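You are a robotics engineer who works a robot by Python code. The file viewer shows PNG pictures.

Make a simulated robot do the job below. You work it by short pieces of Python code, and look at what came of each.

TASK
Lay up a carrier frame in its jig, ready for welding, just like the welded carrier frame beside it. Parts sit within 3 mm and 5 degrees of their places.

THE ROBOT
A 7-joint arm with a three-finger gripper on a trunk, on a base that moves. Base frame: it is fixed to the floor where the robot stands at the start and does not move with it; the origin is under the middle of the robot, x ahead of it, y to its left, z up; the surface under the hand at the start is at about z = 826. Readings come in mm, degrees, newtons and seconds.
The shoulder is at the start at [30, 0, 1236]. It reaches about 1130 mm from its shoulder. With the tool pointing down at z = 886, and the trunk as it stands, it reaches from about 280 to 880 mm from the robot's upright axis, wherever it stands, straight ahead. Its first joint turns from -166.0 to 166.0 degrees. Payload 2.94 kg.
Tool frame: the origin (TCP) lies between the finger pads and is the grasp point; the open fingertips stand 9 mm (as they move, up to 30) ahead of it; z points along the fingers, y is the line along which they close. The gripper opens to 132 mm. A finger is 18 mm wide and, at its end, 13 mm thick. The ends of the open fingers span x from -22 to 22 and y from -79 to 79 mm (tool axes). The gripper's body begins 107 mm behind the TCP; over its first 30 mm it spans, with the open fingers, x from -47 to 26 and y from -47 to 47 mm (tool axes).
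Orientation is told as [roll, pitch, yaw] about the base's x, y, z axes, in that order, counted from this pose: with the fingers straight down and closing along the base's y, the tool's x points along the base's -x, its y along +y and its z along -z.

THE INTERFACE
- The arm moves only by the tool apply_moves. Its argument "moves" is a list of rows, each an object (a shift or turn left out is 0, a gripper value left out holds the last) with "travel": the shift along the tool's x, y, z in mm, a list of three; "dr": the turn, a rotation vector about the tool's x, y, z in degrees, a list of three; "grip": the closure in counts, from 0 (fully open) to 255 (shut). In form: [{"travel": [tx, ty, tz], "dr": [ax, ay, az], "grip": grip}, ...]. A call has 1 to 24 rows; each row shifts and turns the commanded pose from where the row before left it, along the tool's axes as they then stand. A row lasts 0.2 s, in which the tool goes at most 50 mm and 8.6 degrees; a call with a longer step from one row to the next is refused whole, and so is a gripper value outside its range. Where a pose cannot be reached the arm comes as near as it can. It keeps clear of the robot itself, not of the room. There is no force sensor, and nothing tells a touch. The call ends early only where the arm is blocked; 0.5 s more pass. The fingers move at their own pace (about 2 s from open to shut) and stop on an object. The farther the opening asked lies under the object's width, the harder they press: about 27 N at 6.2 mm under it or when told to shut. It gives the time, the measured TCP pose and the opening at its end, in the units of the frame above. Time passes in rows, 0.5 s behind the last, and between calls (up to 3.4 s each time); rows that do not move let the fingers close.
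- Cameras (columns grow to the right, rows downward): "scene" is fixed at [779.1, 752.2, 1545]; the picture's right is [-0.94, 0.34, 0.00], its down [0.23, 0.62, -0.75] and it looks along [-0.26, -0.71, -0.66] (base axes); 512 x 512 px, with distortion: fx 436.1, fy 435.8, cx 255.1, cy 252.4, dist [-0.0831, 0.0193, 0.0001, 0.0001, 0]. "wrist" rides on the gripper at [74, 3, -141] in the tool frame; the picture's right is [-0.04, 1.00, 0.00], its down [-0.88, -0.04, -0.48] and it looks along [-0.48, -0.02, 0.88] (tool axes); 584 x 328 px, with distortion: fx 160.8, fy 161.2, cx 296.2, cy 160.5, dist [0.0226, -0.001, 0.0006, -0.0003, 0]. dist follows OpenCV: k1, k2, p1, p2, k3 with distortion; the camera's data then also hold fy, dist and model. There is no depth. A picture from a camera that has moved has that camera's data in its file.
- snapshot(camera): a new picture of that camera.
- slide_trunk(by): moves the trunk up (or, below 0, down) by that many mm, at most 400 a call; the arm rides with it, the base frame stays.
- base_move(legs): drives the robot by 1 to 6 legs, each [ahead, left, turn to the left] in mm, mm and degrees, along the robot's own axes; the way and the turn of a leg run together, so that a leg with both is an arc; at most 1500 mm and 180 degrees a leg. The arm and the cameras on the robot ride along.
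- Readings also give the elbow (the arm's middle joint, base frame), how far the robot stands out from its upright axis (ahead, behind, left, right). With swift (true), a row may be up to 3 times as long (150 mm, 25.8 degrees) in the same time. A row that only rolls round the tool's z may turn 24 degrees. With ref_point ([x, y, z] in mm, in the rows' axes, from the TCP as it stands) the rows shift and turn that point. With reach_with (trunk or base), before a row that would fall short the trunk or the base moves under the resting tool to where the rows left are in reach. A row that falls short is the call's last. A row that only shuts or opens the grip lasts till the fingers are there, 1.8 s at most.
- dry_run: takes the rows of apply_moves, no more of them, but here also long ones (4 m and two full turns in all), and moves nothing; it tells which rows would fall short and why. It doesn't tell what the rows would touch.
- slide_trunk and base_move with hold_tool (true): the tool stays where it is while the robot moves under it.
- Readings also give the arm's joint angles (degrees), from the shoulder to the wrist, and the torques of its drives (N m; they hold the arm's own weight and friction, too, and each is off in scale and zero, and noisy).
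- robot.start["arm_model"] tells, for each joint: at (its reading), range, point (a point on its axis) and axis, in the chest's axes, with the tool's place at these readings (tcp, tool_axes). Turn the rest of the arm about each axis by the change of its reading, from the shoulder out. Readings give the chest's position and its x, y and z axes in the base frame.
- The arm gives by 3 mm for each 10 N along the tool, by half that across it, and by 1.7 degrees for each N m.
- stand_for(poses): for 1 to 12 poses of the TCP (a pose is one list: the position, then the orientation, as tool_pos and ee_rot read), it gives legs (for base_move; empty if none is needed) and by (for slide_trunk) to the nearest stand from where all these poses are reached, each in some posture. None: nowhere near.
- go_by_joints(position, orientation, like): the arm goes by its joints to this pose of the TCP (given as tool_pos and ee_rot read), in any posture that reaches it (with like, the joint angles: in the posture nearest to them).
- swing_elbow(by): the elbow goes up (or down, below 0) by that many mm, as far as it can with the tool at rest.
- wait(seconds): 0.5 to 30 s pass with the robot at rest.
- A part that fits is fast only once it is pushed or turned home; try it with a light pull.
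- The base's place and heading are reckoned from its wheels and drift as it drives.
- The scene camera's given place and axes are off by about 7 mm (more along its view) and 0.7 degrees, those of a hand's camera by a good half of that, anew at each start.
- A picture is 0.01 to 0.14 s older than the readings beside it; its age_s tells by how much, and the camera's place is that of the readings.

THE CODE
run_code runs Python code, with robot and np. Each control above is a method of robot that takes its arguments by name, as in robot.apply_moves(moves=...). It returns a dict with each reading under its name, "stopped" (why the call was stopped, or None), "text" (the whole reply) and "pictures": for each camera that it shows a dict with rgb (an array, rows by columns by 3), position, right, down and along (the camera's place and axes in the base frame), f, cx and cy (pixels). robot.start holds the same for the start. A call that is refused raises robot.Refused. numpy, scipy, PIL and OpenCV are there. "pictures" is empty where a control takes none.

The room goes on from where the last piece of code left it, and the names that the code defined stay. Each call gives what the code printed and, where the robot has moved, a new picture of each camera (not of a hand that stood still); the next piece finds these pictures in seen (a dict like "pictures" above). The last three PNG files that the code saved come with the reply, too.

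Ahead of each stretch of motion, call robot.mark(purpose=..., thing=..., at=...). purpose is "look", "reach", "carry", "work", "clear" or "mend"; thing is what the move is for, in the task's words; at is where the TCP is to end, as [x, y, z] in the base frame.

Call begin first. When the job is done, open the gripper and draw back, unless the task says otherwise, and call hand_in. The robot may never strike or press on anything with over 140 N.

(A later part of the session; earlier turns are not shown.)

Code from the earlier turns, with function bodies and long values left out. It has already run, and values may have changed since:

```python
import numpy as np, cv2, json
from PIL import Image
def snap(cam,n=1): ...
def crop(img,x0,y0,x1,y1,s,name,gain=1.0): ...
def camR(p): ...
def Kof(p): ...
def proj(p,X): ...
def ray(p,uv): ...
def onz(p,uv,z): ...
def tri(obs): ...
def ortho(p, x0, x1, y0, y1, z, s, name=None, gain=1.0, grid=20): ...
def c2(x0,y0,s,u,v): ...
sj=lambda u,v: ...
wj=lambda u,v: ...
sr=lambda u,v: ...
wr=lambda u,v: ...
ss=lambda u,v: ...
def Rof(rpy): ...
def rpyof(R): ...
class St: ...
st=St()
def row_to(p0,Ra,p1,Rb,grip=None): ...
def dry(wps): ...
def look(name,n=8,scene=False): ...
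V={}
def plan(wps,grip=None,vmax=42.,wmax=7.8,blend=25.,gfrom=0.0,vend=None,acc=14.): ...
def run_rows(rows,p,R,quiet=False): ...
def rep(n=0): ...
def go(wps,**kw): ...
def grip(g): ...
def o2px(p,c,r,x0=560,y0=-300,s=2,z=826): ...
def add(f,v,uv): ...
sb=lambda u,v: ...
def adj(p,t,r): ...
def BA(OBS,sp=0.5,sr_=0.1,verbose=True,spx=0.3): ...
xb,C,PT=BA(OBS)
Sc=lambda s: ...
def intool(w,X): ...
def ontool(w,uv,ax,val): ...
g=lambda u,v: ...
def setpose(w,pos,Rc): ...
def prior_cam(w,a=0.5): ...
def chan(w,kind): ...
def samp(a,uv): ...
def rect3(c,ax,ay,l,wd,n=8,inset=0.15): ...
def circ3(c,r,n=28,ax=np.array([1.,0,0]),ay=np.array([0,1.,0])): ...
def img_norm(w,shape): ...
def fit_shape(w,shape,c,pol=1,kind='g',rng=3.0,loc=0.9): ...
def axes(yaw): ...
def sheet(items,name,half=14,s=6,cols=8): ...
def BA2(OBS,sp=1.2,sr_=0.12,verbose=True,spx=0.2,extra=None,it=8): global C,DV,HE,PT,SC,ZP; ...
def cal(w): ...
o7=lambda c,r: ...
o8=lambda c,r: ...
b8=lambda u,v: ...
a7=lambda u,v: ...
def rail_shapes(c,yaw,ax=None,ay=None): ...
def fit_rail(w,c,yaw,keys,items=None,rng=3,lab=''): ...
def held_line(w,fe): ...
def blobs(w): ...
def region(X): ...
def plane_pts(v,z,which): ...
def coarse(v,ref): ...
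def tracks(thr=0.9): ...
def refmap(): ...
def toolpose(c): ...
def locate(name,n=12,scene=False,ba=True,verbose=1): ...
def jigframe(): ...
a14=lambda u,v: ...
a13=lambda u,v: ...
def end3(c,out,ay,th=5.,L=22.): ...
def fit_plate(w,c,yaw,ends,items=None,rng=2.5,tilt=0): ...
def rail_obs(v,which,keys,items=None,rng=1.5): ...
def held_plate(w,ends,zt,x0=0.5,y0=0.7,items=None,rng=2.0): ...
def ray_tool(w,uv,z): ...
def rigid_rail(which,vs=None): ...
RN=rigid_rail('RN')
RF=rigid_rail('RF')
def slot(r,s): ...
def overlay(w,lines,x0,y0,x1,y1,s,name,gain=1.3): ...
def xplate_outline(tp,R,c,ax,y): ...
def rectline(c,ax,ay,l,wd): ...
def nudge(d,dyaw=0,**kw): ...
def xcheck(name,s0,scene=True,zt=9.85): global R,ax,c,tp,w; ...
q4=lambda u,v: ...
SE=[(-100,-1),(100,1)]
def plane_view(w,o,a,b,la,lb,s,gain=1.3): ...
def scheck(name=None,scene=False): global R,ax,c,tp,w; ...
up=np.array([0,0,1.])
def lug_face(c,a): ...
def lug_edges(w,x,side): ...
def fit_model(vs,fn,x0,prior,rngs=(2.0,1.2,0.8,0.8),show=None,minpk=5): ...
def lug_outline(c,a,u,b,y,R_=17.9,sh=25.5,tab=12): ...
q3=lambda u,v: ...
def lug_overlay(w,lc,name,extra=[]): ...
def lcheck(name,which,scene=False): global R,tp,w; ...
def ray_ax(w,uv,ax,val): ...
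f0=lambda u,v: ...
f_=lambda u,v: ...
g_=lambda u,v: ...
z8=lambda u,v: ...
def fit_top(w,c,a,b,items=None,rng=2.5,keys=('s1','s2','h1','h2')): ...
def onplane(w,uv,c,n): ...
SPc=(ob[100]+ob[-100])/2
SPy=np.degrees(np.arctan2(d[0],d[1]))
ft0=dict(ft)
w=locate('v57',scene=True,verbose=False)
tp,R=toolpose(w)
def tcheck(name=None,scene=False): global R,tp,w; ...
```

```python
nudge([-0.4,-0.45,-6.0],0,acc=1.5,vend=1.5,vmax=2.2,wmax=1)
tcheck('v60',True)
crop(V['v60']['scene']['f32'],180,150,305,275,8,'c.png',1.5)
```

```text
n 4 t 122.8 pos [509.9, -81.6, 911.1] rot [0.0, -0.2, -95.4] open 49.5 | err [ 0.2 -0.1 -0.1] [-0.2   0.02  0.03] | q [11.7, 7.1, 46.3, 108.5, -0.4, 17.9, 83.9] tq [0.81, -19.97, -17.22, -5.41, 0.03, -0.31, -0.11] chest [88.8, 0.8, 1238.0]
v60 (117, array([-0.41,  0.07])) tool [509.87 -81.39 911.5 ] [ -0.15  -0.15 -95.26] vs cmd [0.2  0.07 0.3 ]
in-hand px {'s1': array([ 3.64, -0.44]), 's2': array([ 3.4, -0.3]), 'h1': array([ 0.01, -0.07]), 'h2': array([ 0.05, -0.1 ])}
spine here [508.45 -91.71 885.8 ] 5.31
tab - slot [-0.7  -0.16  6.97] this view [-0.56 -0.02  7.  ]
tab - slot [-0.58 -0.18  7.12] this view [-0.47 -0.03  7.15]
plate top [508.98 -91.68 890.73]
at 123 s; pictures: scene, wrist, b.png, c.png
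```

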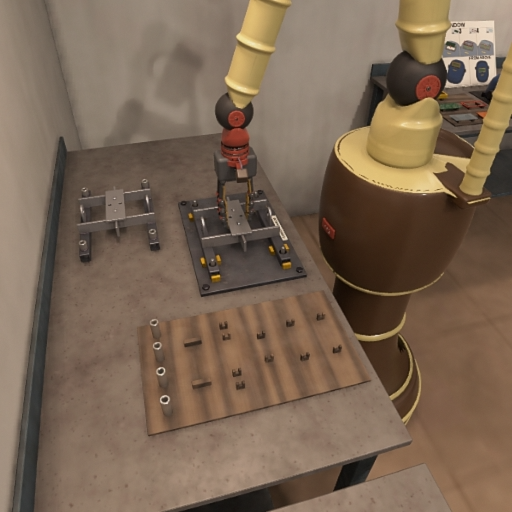

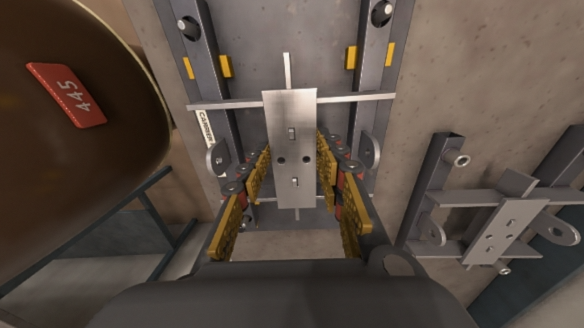

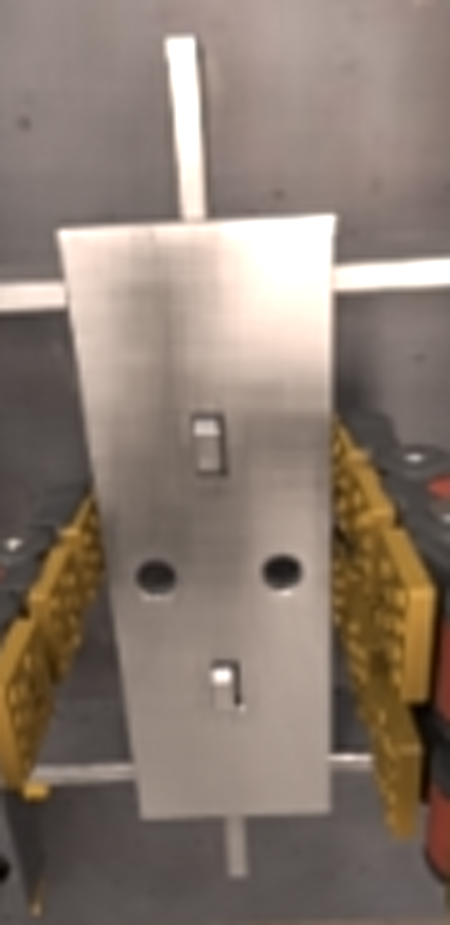

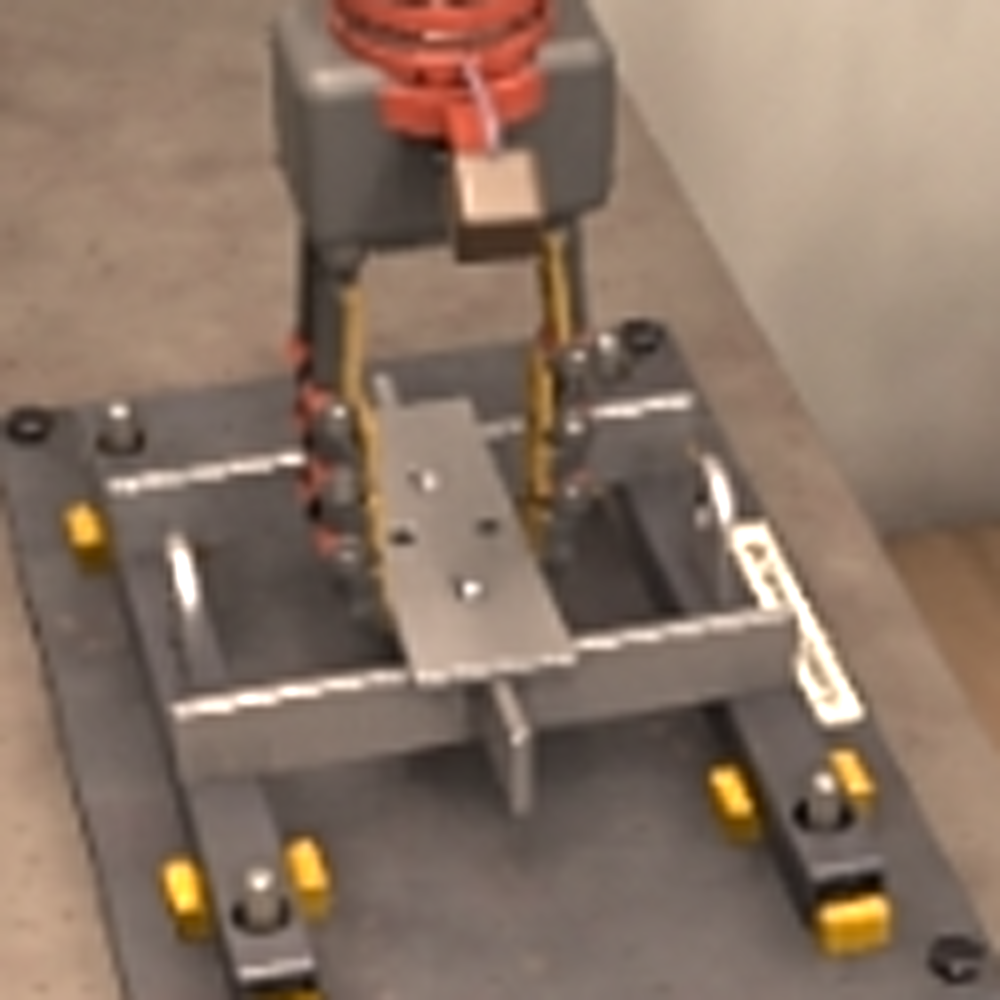

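```python
def ring_edges(w,x,arg):
    a=circ3(x[:3],x[3],20); b=circ3(x[:3],x[4],14); return np.vstack([a[0],b[0]]),np.vstack([a[1],b[1]]),np.vstack([a[2],-b[2]])
SL={}
for k,vs in (('sl1',['v3','v4','v5','v11','v30','v36','v37']),('sl2',['v3','v4','v30','v36','v37','v47','v48']),('sl3',['v3','v30','v36','v37','v47','v48','v54','v55']),('sl4',['v30','v47','v48','v54'])):
    x,e=fit_model([(v,0) for v in vs],ring_edges,np.r_[PT[k],8.2,5.2],np.array([2,2,2,1,1]),show=('a.png',16,5,8) if k=='sl3' else None); SL[k]=x; print(k,x.round(2),round(e,2))
def hole_edges(w,x,arg): return circ3(x[:3],x[3],28)
def pin_edges(w,x,arg):
    """the pin's two silhouette lines, and the rim of its flat top"""
    d=w['position']-x[:3]; d[2]=0; d/=np.linalg.norm(d); s=np.cross(up,d); P=[];T=[];O=[]
    for sg in (1,-1):
        for h in np.linspace(3.5,11,5): P.append(x[:3]+sg*x[3]*s-h*up);T.append(up);O.append(sg*s)
    a=circ3(x[:3],x[4],12); return np.vstack([P,a[0]]),np.vstack([T,a[1]]),np.vstack([O,a[2]])
HOLE={};PIN={}
for k,r,s,vs in (('NL',RN,125,['v19','v21','v26','v28','v33','v39','v50','v57','v60']),('FL',RF,125,['v19','v21','v39','v50','v57','v59','v60']),('NR',RN,-125,['v19','v21','v22','v26','v28','v50','v53']),('FR',RF,-125,['v26','v28','v39','v44','v46'])):
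    c0=slot(r,s); c0[2]=856.4
    x,e=fit_model([(v,0) for v in vs],hole_edges,np.r_[c0,9.1],np.array([2,2,.3,.5]),rngs=(1.2,.8,.8),show=('b.png',16,5,9) if k=='NL' else None); HOLE[k]=x
    y,e2=fit_model([(v,0) for v in vs],pin_edges,np.r_[PT['pin'+k],4,2.6],np.array([2,2,1,.5,.6]),rngs=(1.2,.8,.8),show=('c.png',16,5,9) if k=='NL' else None); PIN[k]=y
    print(k,'rail model',c0.round(2),'hole',x.round(2),round(e,2),'pin',y.round(2),round(e2,2))
```

```text
sl1 [770.68 166.6  869.1    8.84   5.41] 0.15
sl2 [775.82 226.12 869.05   8.84   5.39] 0.15
sl3 [781.   285.88 868.94   8.85   5.45] 0.15
sl4 [785.85 345.64 869.29   8.78   5.45] 0.16
NL rail model [431.27  40.48 856.4 ] hole [431.18  40.51 856.12   9.28] 0.1 pin [431.2   40.26 870.45   4.94   2.88] 0.14
FL rail model [605.44  25.63 856.4 ] hole [605.82  25.71 856.17   9.27] 0.1 pin [605.24  25.18 870.42   5.09   2.78] 0.15
NR rail model [ 410.29 -207.89  856.4 ] hole [ 410.4  -207.99  856.22    9.24] 0.1 pin [ 409.84 -208.61  869.32    4.98    2.86] 0.11
FR rail model [ 584.29 -222.72  856.4 ] hole [ 584.01 -222.96  856.35    9.22] 0.1 pin [ 583.7  -222.89  869.14    4.88    2.06] 0.15
at 123 s; pictures: a.png, b.png, c.png
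```

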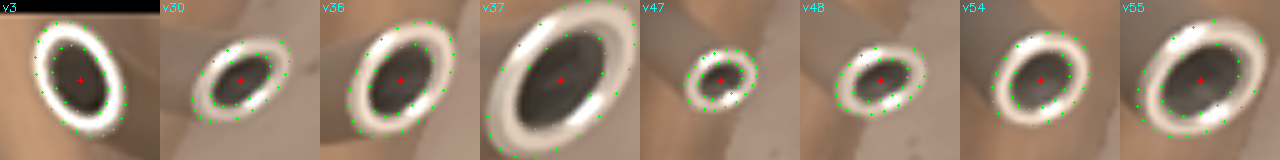

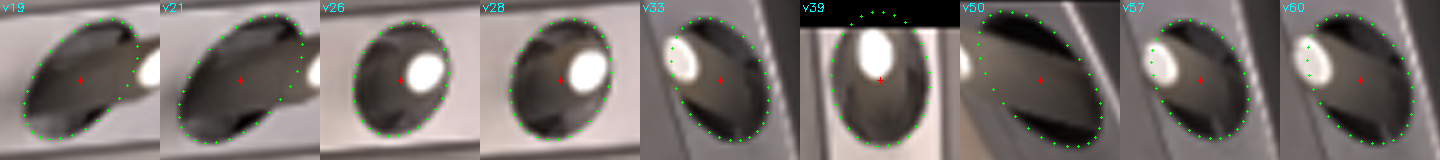

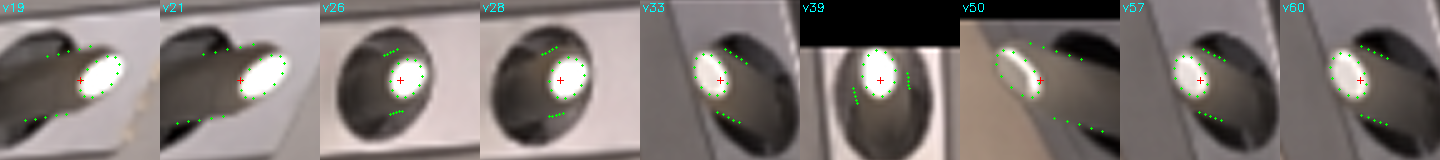

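```python
robot.mark(purpose='clear',thing='top plate',at=[510,-81,950])
grip(128)
S1=SL['sl1']
robot.mark(purpose='reach',thing='first sleeve',at=[float(S1[0]),float(S1[1]),883])
go([([st.p[0],st.p[1],955],st.R),([S1[0]-12,S1[1]-10,950],[0,0,-95]),([S1[0]-.3,S1[1]+.3,918],[0,0,-95])],blend=20,grip=183,gfrom=.35)
def sleeve_seen(w,x0,z=None,items=None):
    x,e=fit_model([(w['name'],0)],ring_edges,np.r_[x0[:3],8.84,5.42],np.array([3,3,.05,.3,.3]),rngs=(2.5,1.2,.8),show=('a.png',16,8,1)); return x,e
w=locate('v61',scene=True,verbose=False); tp,R=toolpose(w); x,e=sleeve_seen(w,S1); print(x.round(2),e,'in tool',((x[:3]-tp)@R).round(2))
crop(V['v61']['scene']['f32'],180,150,305,275,8,'c.png',1.5)
```

```text
n 1 t 123.7 pos [509.9, -81.2, 910.0] rot [0.0, -0.2, -95.4] open 64.9 | err [ 0.2  0.3 -1.2] [-0.2   0.02  0.03] | q [11.8, 7.2, 46.4, 108.5, -0.5, 17.7, 84.0] tq [0.71, -20.71, -18.12, -5.01, 0.01, -0.27, 0.01] chest [89.0, 0.7, 1237.9]
n 12 t 127.0 pos [769.0, 165.6, 915.9] rot [-0.2, -0.3, -95.3] open 37.2 | err [-1.4 -1.3 -2.1] [-0.28  0.23 -0.3 ] | q [-14.3, 37.4, 29.8, 69.9, -0.1, 42.7, 109.6] tq [1.05, -34.82, -23.51, -9.8, 0.03, -0.21, 0.01] chest [91.3, 2.8, 1239.1]
v61 (96, array([0.09, 0.84])) tool [769.86 167.12 917.01] [ -0.24  -0.24 -95.23] vs cmd [-0.52  0.22 -0.99]
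[770.64 166.26 869.1    8.55   5.76] 0.09611911863872208 in tool [-0.59  1.06 47.91]
at 127 s; pictures: scene, wrist, a.png, c.png
```

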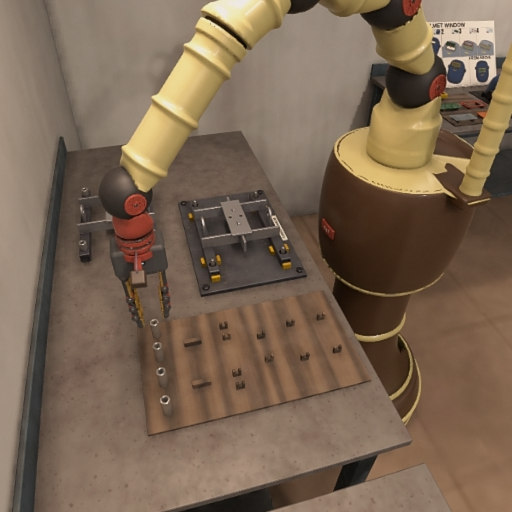

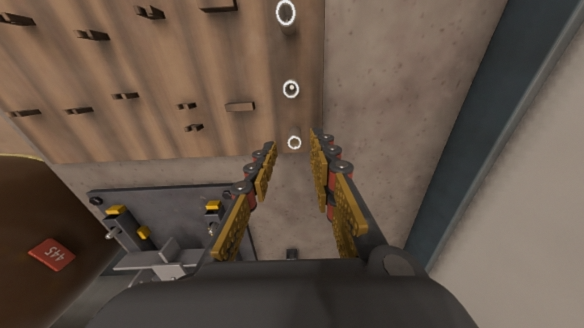

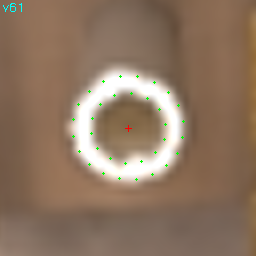

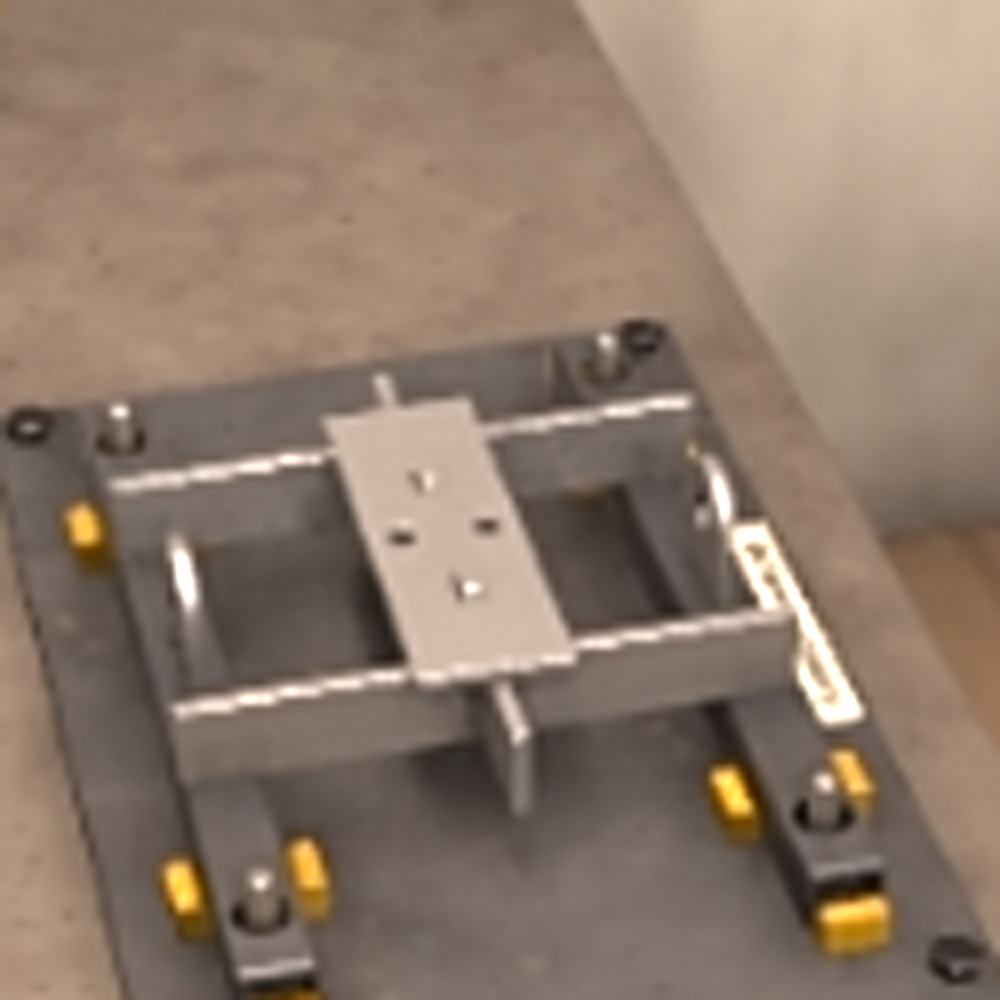

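```python
crop(V['v61']['f32'],265,0,320,160,6,'c.png',1.2)
nudge([0.1,-0.6,-33.5],0,vend=6,acc=12)
w=locate('v62',verbose=False); tp,R=toolpose(w); x,e=sleeve_seen(w,S1); sc0=(x[:3]-tp)@R; print(x.round(2),e,'in tool',sc0.round(2))
if abs(sc0[0])<1.8 and abs(sc0[1]-.6)<1.5 and 12.5<sc0[2]<16:
    grip(255)
    w=locate('v63',verbose=False); tp,R=toolpose(w); x,e=sleeve_seen(w,S1); sc0=(x[:3]-tp)@R; print(x.round(2),e,'in tool',sc0.round(2))
crop(w['f32'],260,110,330,200,10,'b.png',1.3)
```

```text
n 4 t 128.1 pos [769.8, 166.6, 882.5] rot [-0.3, -0.3, -95.3] open 37.2 | err [-0.7  0.3 -2. ] [-0.27  0.33 -0.3 ] | q [-14.2, 40.4, 30.5, 68.5, -0.1, 40.5, 109.6] tq [0.61, -35.58, -23.63, -9.84, -0.1, -0.18, 0.05] chest [91.5, 2.8, 1239.1]
v62 (75, array([ 0.13, -0.91])) tool [770.23 166.27 884.28] [ -0.3   -0.26 -95.27] vs cmd [-0.26 -0.03 -0.22]
[770.6  166.16 869.1    8.4    6.07] 0.05763763979508123 in tool [-1.000e-02  4.600e-01  1.518e+01]
n 1 t 129.3 pos [769.2, 166.1, 883.5] rot [-0.3, -0.4, -95.3] open 17.4 | err [-1.3 -0.2 -1. ] [-0.37  0.33 -0.3 ] | q [-14.2, 40.4, 30.5, 68.4, -0.2, 40.6, 109.7] tq [-0.15, -35.94, -23.91, -9.37, -0.04, -0.22, -0.01] chest [91.3, 2.8, 1239.1]
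v63 (104, array([-0.23, -0.34])) tool [770.27 165.73 883.75] [ -0.3   -0.33 -95.27] vs cmd [-0.21 -0.57 -0.75]
[770.83 166.23 869.1    8.4    6.13] 0.07840405300372497 in tool [ 0.64  0.59 14.64]
at 129 s; pictures: scene, wrist, c.png, a.png, b.png
```

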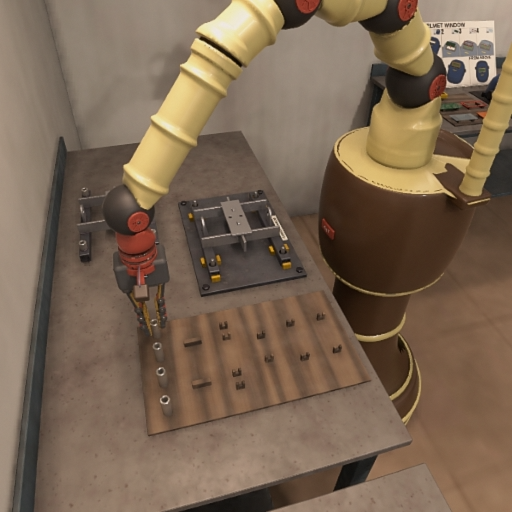

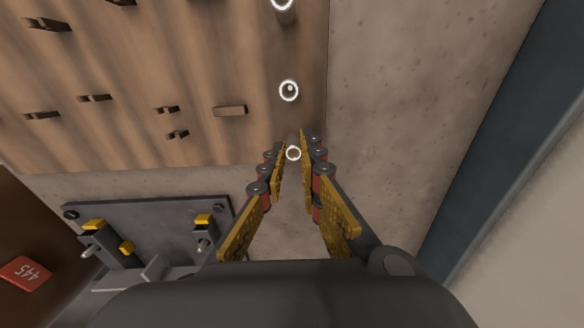

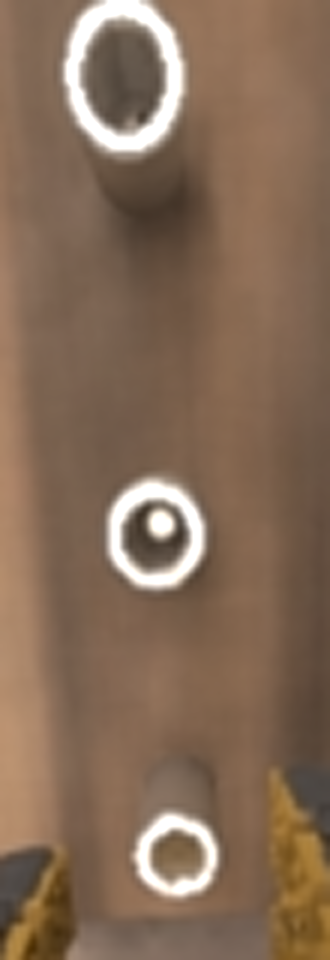

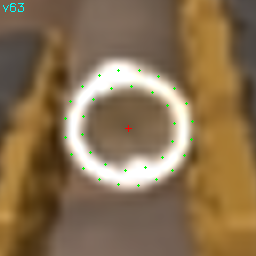

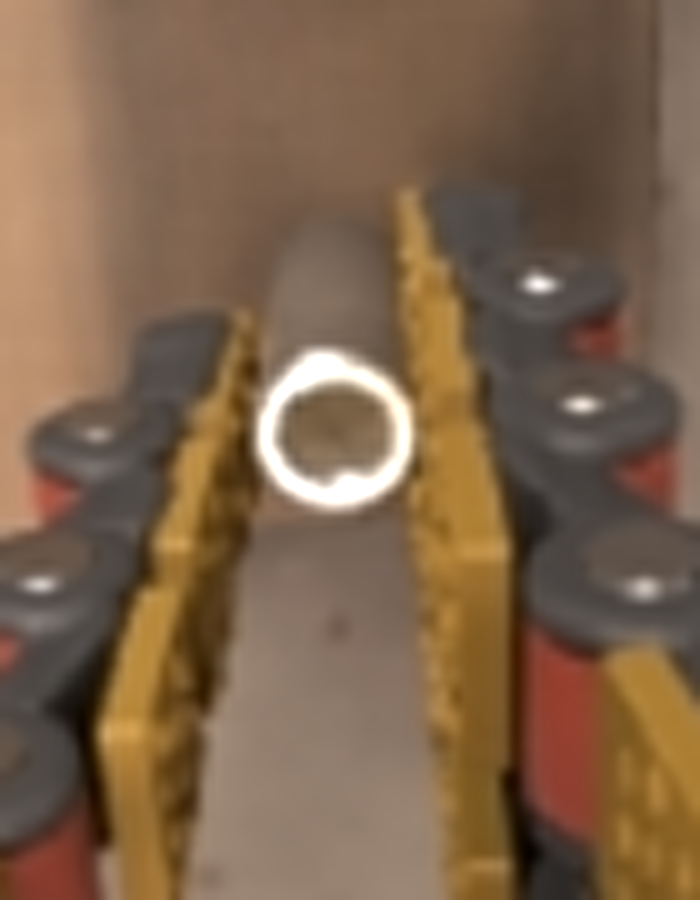

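```python
TG={k:0.6*HOLE[k][:2]+0.4*PIN[k][:2] for k in HOLE}
def held_sleeve(w,zs,save='a.png'):
    tp,R=toolpose(w)
    x,e=fit_model([(w['name'],0)],ring_edges,np.r_[tp+R@np.array([0.3,0.6,zs]),8.5,6.0],np.array([3,3,.05,.3,.3]),rngs=(2.0,1.2,.8)); return (x[:3]-tp)@R
def sl_overlay(w,sc,k,name='b.png'):
    tp,R=toolpose(w); th=np.linspace(0,2*np.pi,40)[:,None]; cir=lambda c,r:c+r*(np.cos(th)*[1,0,0]+np.sin(th)*[0,1,0])
    L=[(cir(tp+R@sc,8.7),(0,255,0)),(cir(tp+R@(sc+[0,0,45]),8.7),(0,255,0)),(cir(HOLE[k][:3],9.25),(0,255,255))]
    Image.fromarray(np.hstack([overlay(w,[],272,110,316,170,13,None,1.6),overlay(w,L,272,110,316,170,13,None,1.6)])).save(name)
def slcheck(name,k,scene=False):
    global w,tp,R,off
    w=locate(name,scene=scene,verbose=False); tp,R=toolpose(w); sc=held_sleeve(w,sc0[2]); B=tp+R@(sc+[0,0,45]); off=TG[k]-B[:2]
    print('in tool',sc.round(2),'bottom',B.round(2),'target - bottom',off.round(2),'hole',(HOLE[k][:2]-B[:2]).round(2),'pin',(PIN[k][:2]-B[:2]).round(2))
    sl_overlay(w,sc,k)
def carry_sleeve(k,zc,label):
    T=TG[k]-(Rof([0,0,-95])@sc0)[:2]+[0.7,0.4]
    robot.mark(purpose='carry',thing=label,at=[float(T[0]),float(T[1]),890])
    p0=st.p.copy(); d=T-p0[:2]; d/=np.linalg.norm(d)
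    go([([p0[0],p0[1],zc-2],st.R),([T[0],T[1],zc],[0,0,-95]),([T[0],T[1],870.4+45+sc0[2]+6.5],[0,0,-95])],blend=min(28,zc-2-935),vend=10,acc=12)
carry_sleeve('FR',972,'first sleeve')
slcheck('v64','FR',True)
crop(w['f32'],0,0,584,328,3,'c.png',1.2)
```

```text
n 16 t 133.6 pos [583.1, -222.7, 935.6] rot [0.0, -0.2, -95.2] open 17.4 | err [-0.8  0.4 -0.9] [-0.2   0.02 -0.2 ] | q [25.4, 16.3, 39.6, 94.2, -0.2, 29.6, 70.0] tq [1.62, -26.0, -21.23, -8.49, 0.16, -0.06, -0.02] chest [90.1, -1.5, 1237.7]
v64 (70, array([ 0.56, -0.43])) tool [ 583.02 -222.37  936.04] [-1.000e-02 -2.200e-01 -9.525e+01] vs cmd [-0.92  0.75 -0.5 ]
in tool [ 0.97 -0.46 14.64] bottom [ 582.61 -221.59  876.4 ] target - bottom [ 1.27 -1.34] hole [ 1.4  -1.37] pin [ 1.08 -1.3 ]
at 134 s; pictures: scene, wrist, b.png, c.png
```

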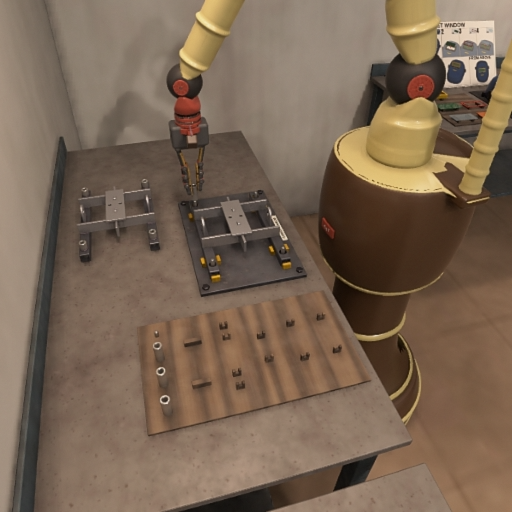

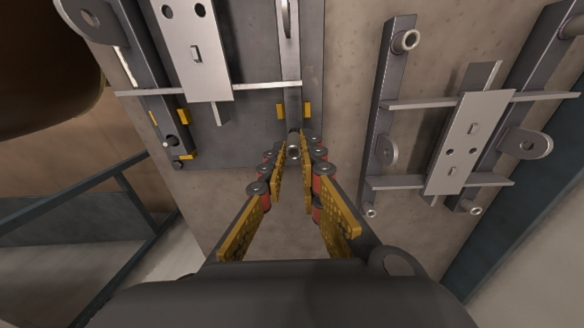

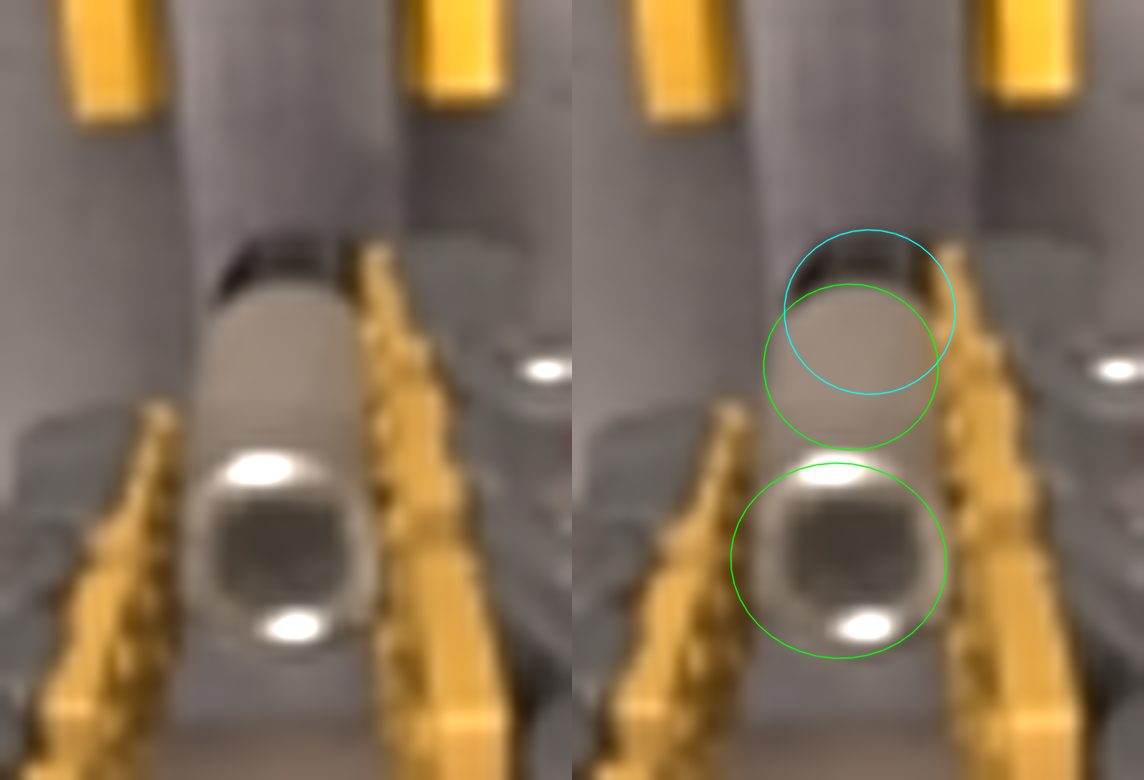

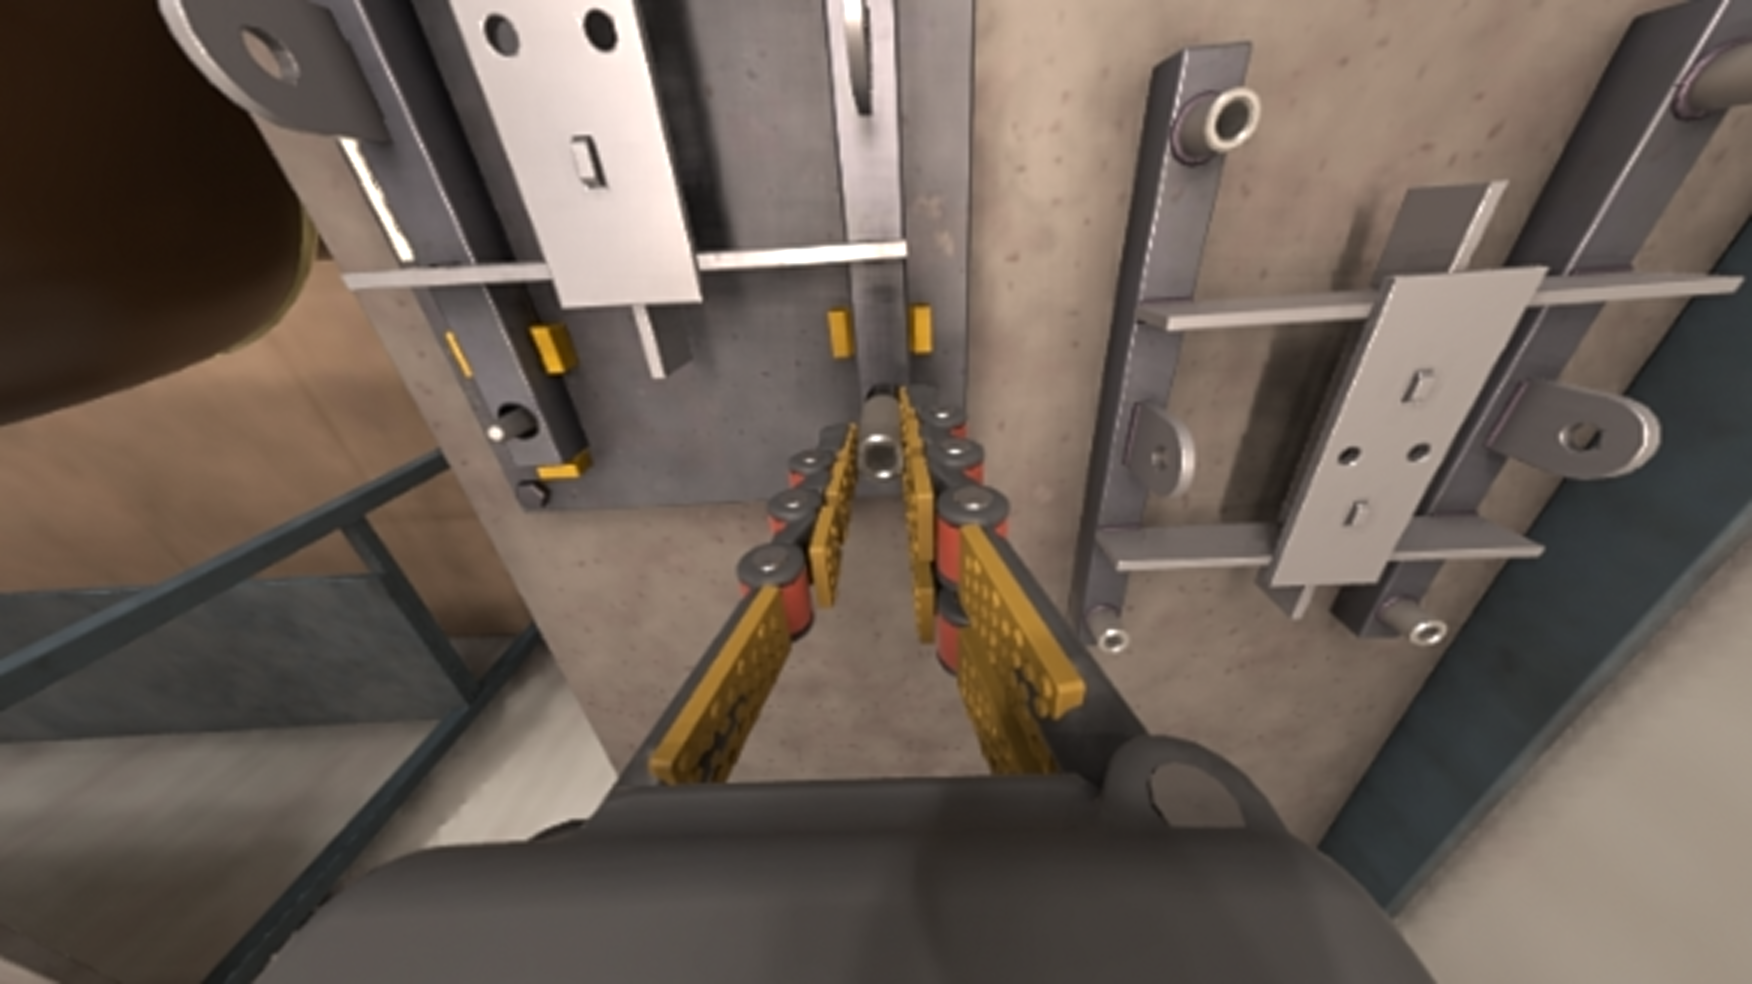

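```python
def held_sleeve(w,zs):
    tp,R=toolpose(w); c=tp+R@np.array([0.5,0.55,zs]); r=fit_shape(w,circ3(c,6.0),c,pol=1,rng=2.0); return ray_tool(w,r['uv'],zs)
print(held_sleeve(C['v63'],sc0[2]).round(2),sc0.round(2))
sc=held_sleeve(w,sc0[2]); B=tp+R@(sc+[0,0,45]); off=TG['FR']-B[:2]; print(sc.round(2),B.round(2),off.round(2)); sl_overlay(w,sc,'FR')
```

```text
[ 0.74  0.59 14.64] [ 0.64  0.59 14.64]
[ 2.09  0.65 14.64] [ 583.82 -220.58  876.39] [ 0.07 -2.36]
at 134 s; pictures: b.png
```

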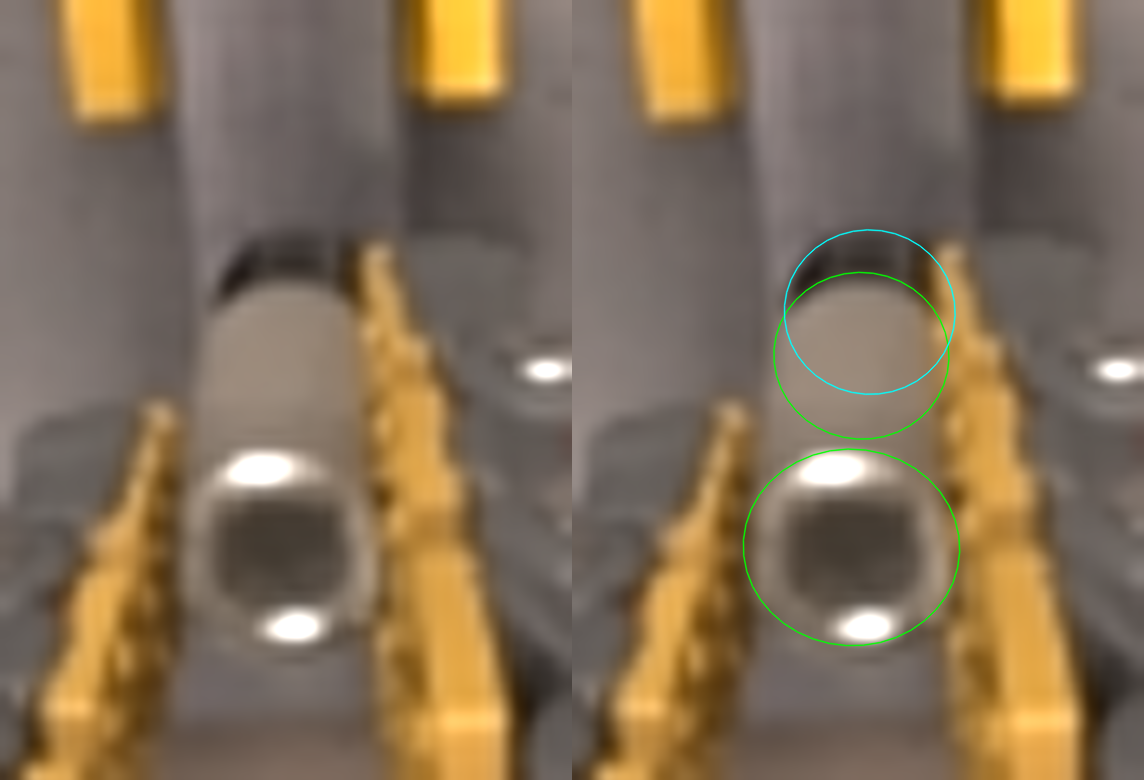

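```python
scH=np.array([1.05,0.6,sc0[2]])
def slcheck(name,k,scene=False):
    global w,tp,R,off
    w=locate(name,scene=scene,verbose=False); tp,R=toolpose(w); B=tp+R@(scH+[0,0,45]); off=TG[k]-B[:2]
    print('bottom',B.round(2),'target - bottom',off.round(2),'hole',(HOLE[k][:2]-B[:2]).round(2),'pin',(PIN[k][:2]-B[:2]).round(2))
    sl_overlay(w,scH,k); return B
go([(st.p+[0.1,-1.2,-3],st.R),(st.p+[0.1,-1.2,-18],st.R)],acc=2.5,vend=2.5,vmax=5,wmax=1,blend=1)
slcheck('v65','FR')
```

```text
n 5 t 134.9 pos [584.4, -223.8, 918.7] rot [-0.1, -0.3, -95.2] open 17.4 | err [0.4 0.5 0.2] [-0.29  0.13 -0.2 ] | q [25.5, 18.2, 40.3, 93.1, -0.5, 28.1, 70.2] tq [-0.34, -26.72, -20.88, -7.62, 0.38, -0.25, 0.02] chest [90.0, -1.9, 1237.7]
v65 (83, array([-0.58, -0.31])) tool [ 583.41 -223.8   918.3 ] [ -0.12  -0.26 -95.25] vs cmd [-0.63  0.52 -0.24]
bottom [ 583.95 -223.07  858.65] target - bottom [-0.07  0.14] hole [0.06 0.11] pin [-0.26  0.18]
at 135 s; pictures: scene, wrist, b.png
```

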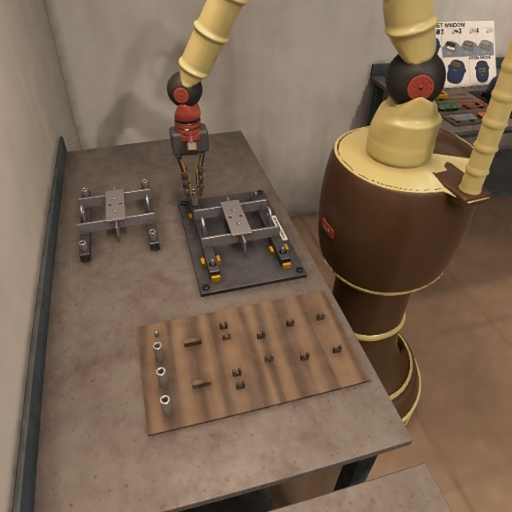

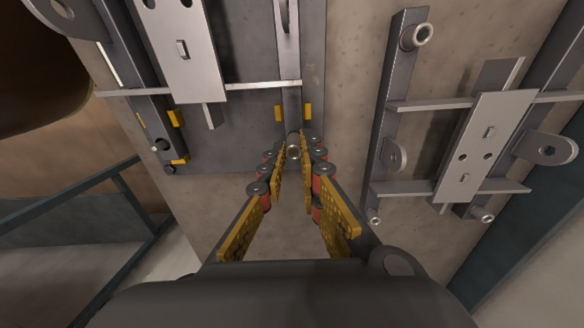

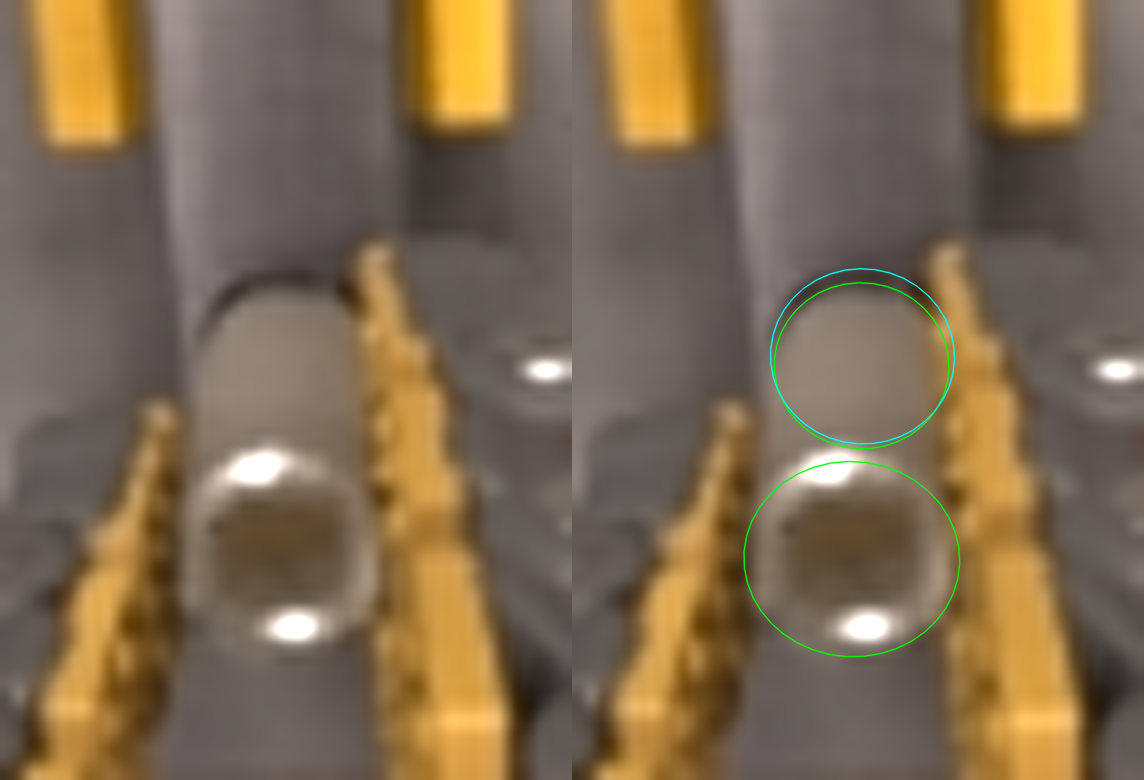

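```python
def push_home(k,name):
    nudge([0,0,-7],0,acc=2,vend=2,vmax=2.5,wmax=1)
    B=slcheck(name+'a',k)
    if tp[2]-st.p[2]>1.6: print('HELD UP'); return False
    dz=(831.2+45+scH[2])-tp[2]
    nudge([np.clip(off[0]*.6,-.5,.5),np.clip(off[1]*.6,-.5,.5),dz+3.2],0,acc=3,vend=2,vmax=5,wmax=1)
    B=slcheck(name+'b',k)
    return tp[2]-st.p[2]<1.6
push_home('FR','v66')
```

```text
n 4 t 136.0 pos [582.9, -224.7, 910.5] rot [-0.1, -0.2, -95.2] open 17.4 | err [-1.1 -0.4 -1. ] [-0.19  0.12 -0.2 ] | q [25.5, 18.8, 40.6, 92.8, -0.4, 27.5, 70.2] tq [-0.16, -26.12, -20.62, -7.32, 0.23, -0.08, 0.01] chest [90.1, -2.0, 1237.7]
v66a (44, array([-0.17,  0.27])) tool [ 583.29 -223.81  911.87] [-6.000e-02 -2.600e-01 -9.526e+01] vs cmd [-0.75  0.51  0.33]
bottom [ 583.9  -223.08  852.22] target - bottom [-0.01  0.15] hole [0.12 0.12] pin [-0.2   0.19]
n 5 t 137.3 pos [584.8, -224.8, 893.6] rot [-0.1, -0.1, -95.2] open 17.4 | err [ 0.8 -0.6 -0.1] [-0.09  0.11 -0.2 ] | q [25.6, 20.6, 41.3, 91.8, -0.3, 26.0, 70.0] tq [-0.98, -28.18, -21.57, -7.38, 0.13, -0.42, -0.03] chest [90.2, -1.9, 1237.7]
v66b (100, array([-0.52,  0.35])) tool [ 583.6  -224.19  893.95] [ -0.1   -0.14 -95.23] vs cmd [-0.43  0.04  0.23]
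bottom [ 584.18 -223.33  834.3 ] target - bottom [-0.29  0.4 ] hole [-0.17  0.37] pin [-0.48  0.44]
at 137 s; pictures: scene, wrist, b.png
```

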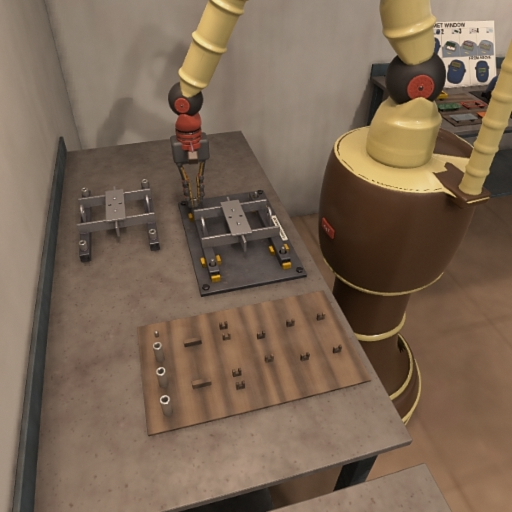

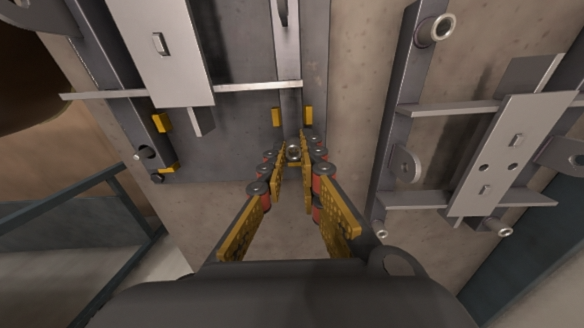

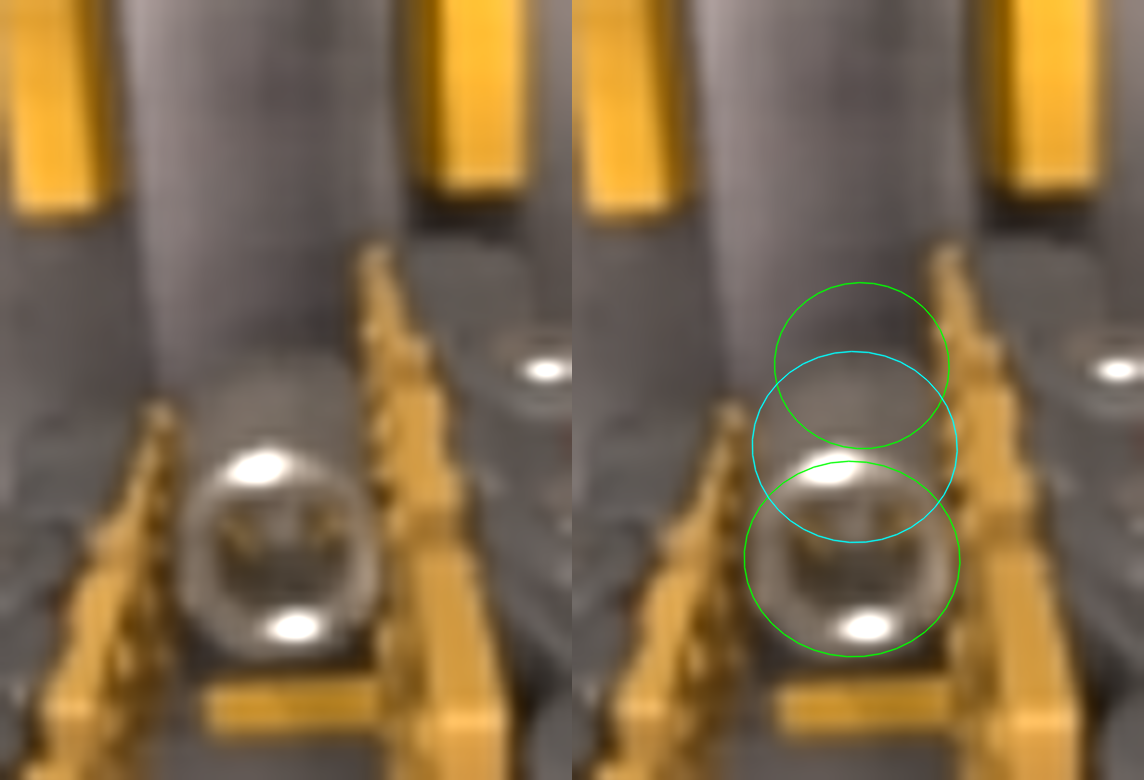

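```python
nudge([-0.15,0.25,-4.3],0,acc=1.5,vend=1.5,vmax=2,wmax=1)
slcheck('v67','FR')
```

```text
n 3 t 138.2 pos [583.8, -224.1, 889.2] rot [-0.1, -0.1, -95.2] open 17.4 | err [-0.1 -0.1 -0.2] [-0.09  0.11 -0.2 ] | q [25.6, 21.1, 41.5, 91.6, -0.2, 25.6, 69.9] tq [-0.09, -25.72, -19.8, -7.04, 0.24, -0.24, -0.06] chest [89.9, -1.8, 1237.7]
v67 (113, array([-0.31,  0.3 ])) tool [ 583.71 -224.37  889.63] [-6.000e-02 -1.800e-01 -9.524e+01] vs cmd [-0.17 -0.39  0.22]
bottom [ 584.33 -223.56  829.98] target - bottom [-0.44  0.63] hole [-0.31  0.6 ] pin [-0.63  0.67]
at 138 s; pictures: scene, wrist, b.png
```

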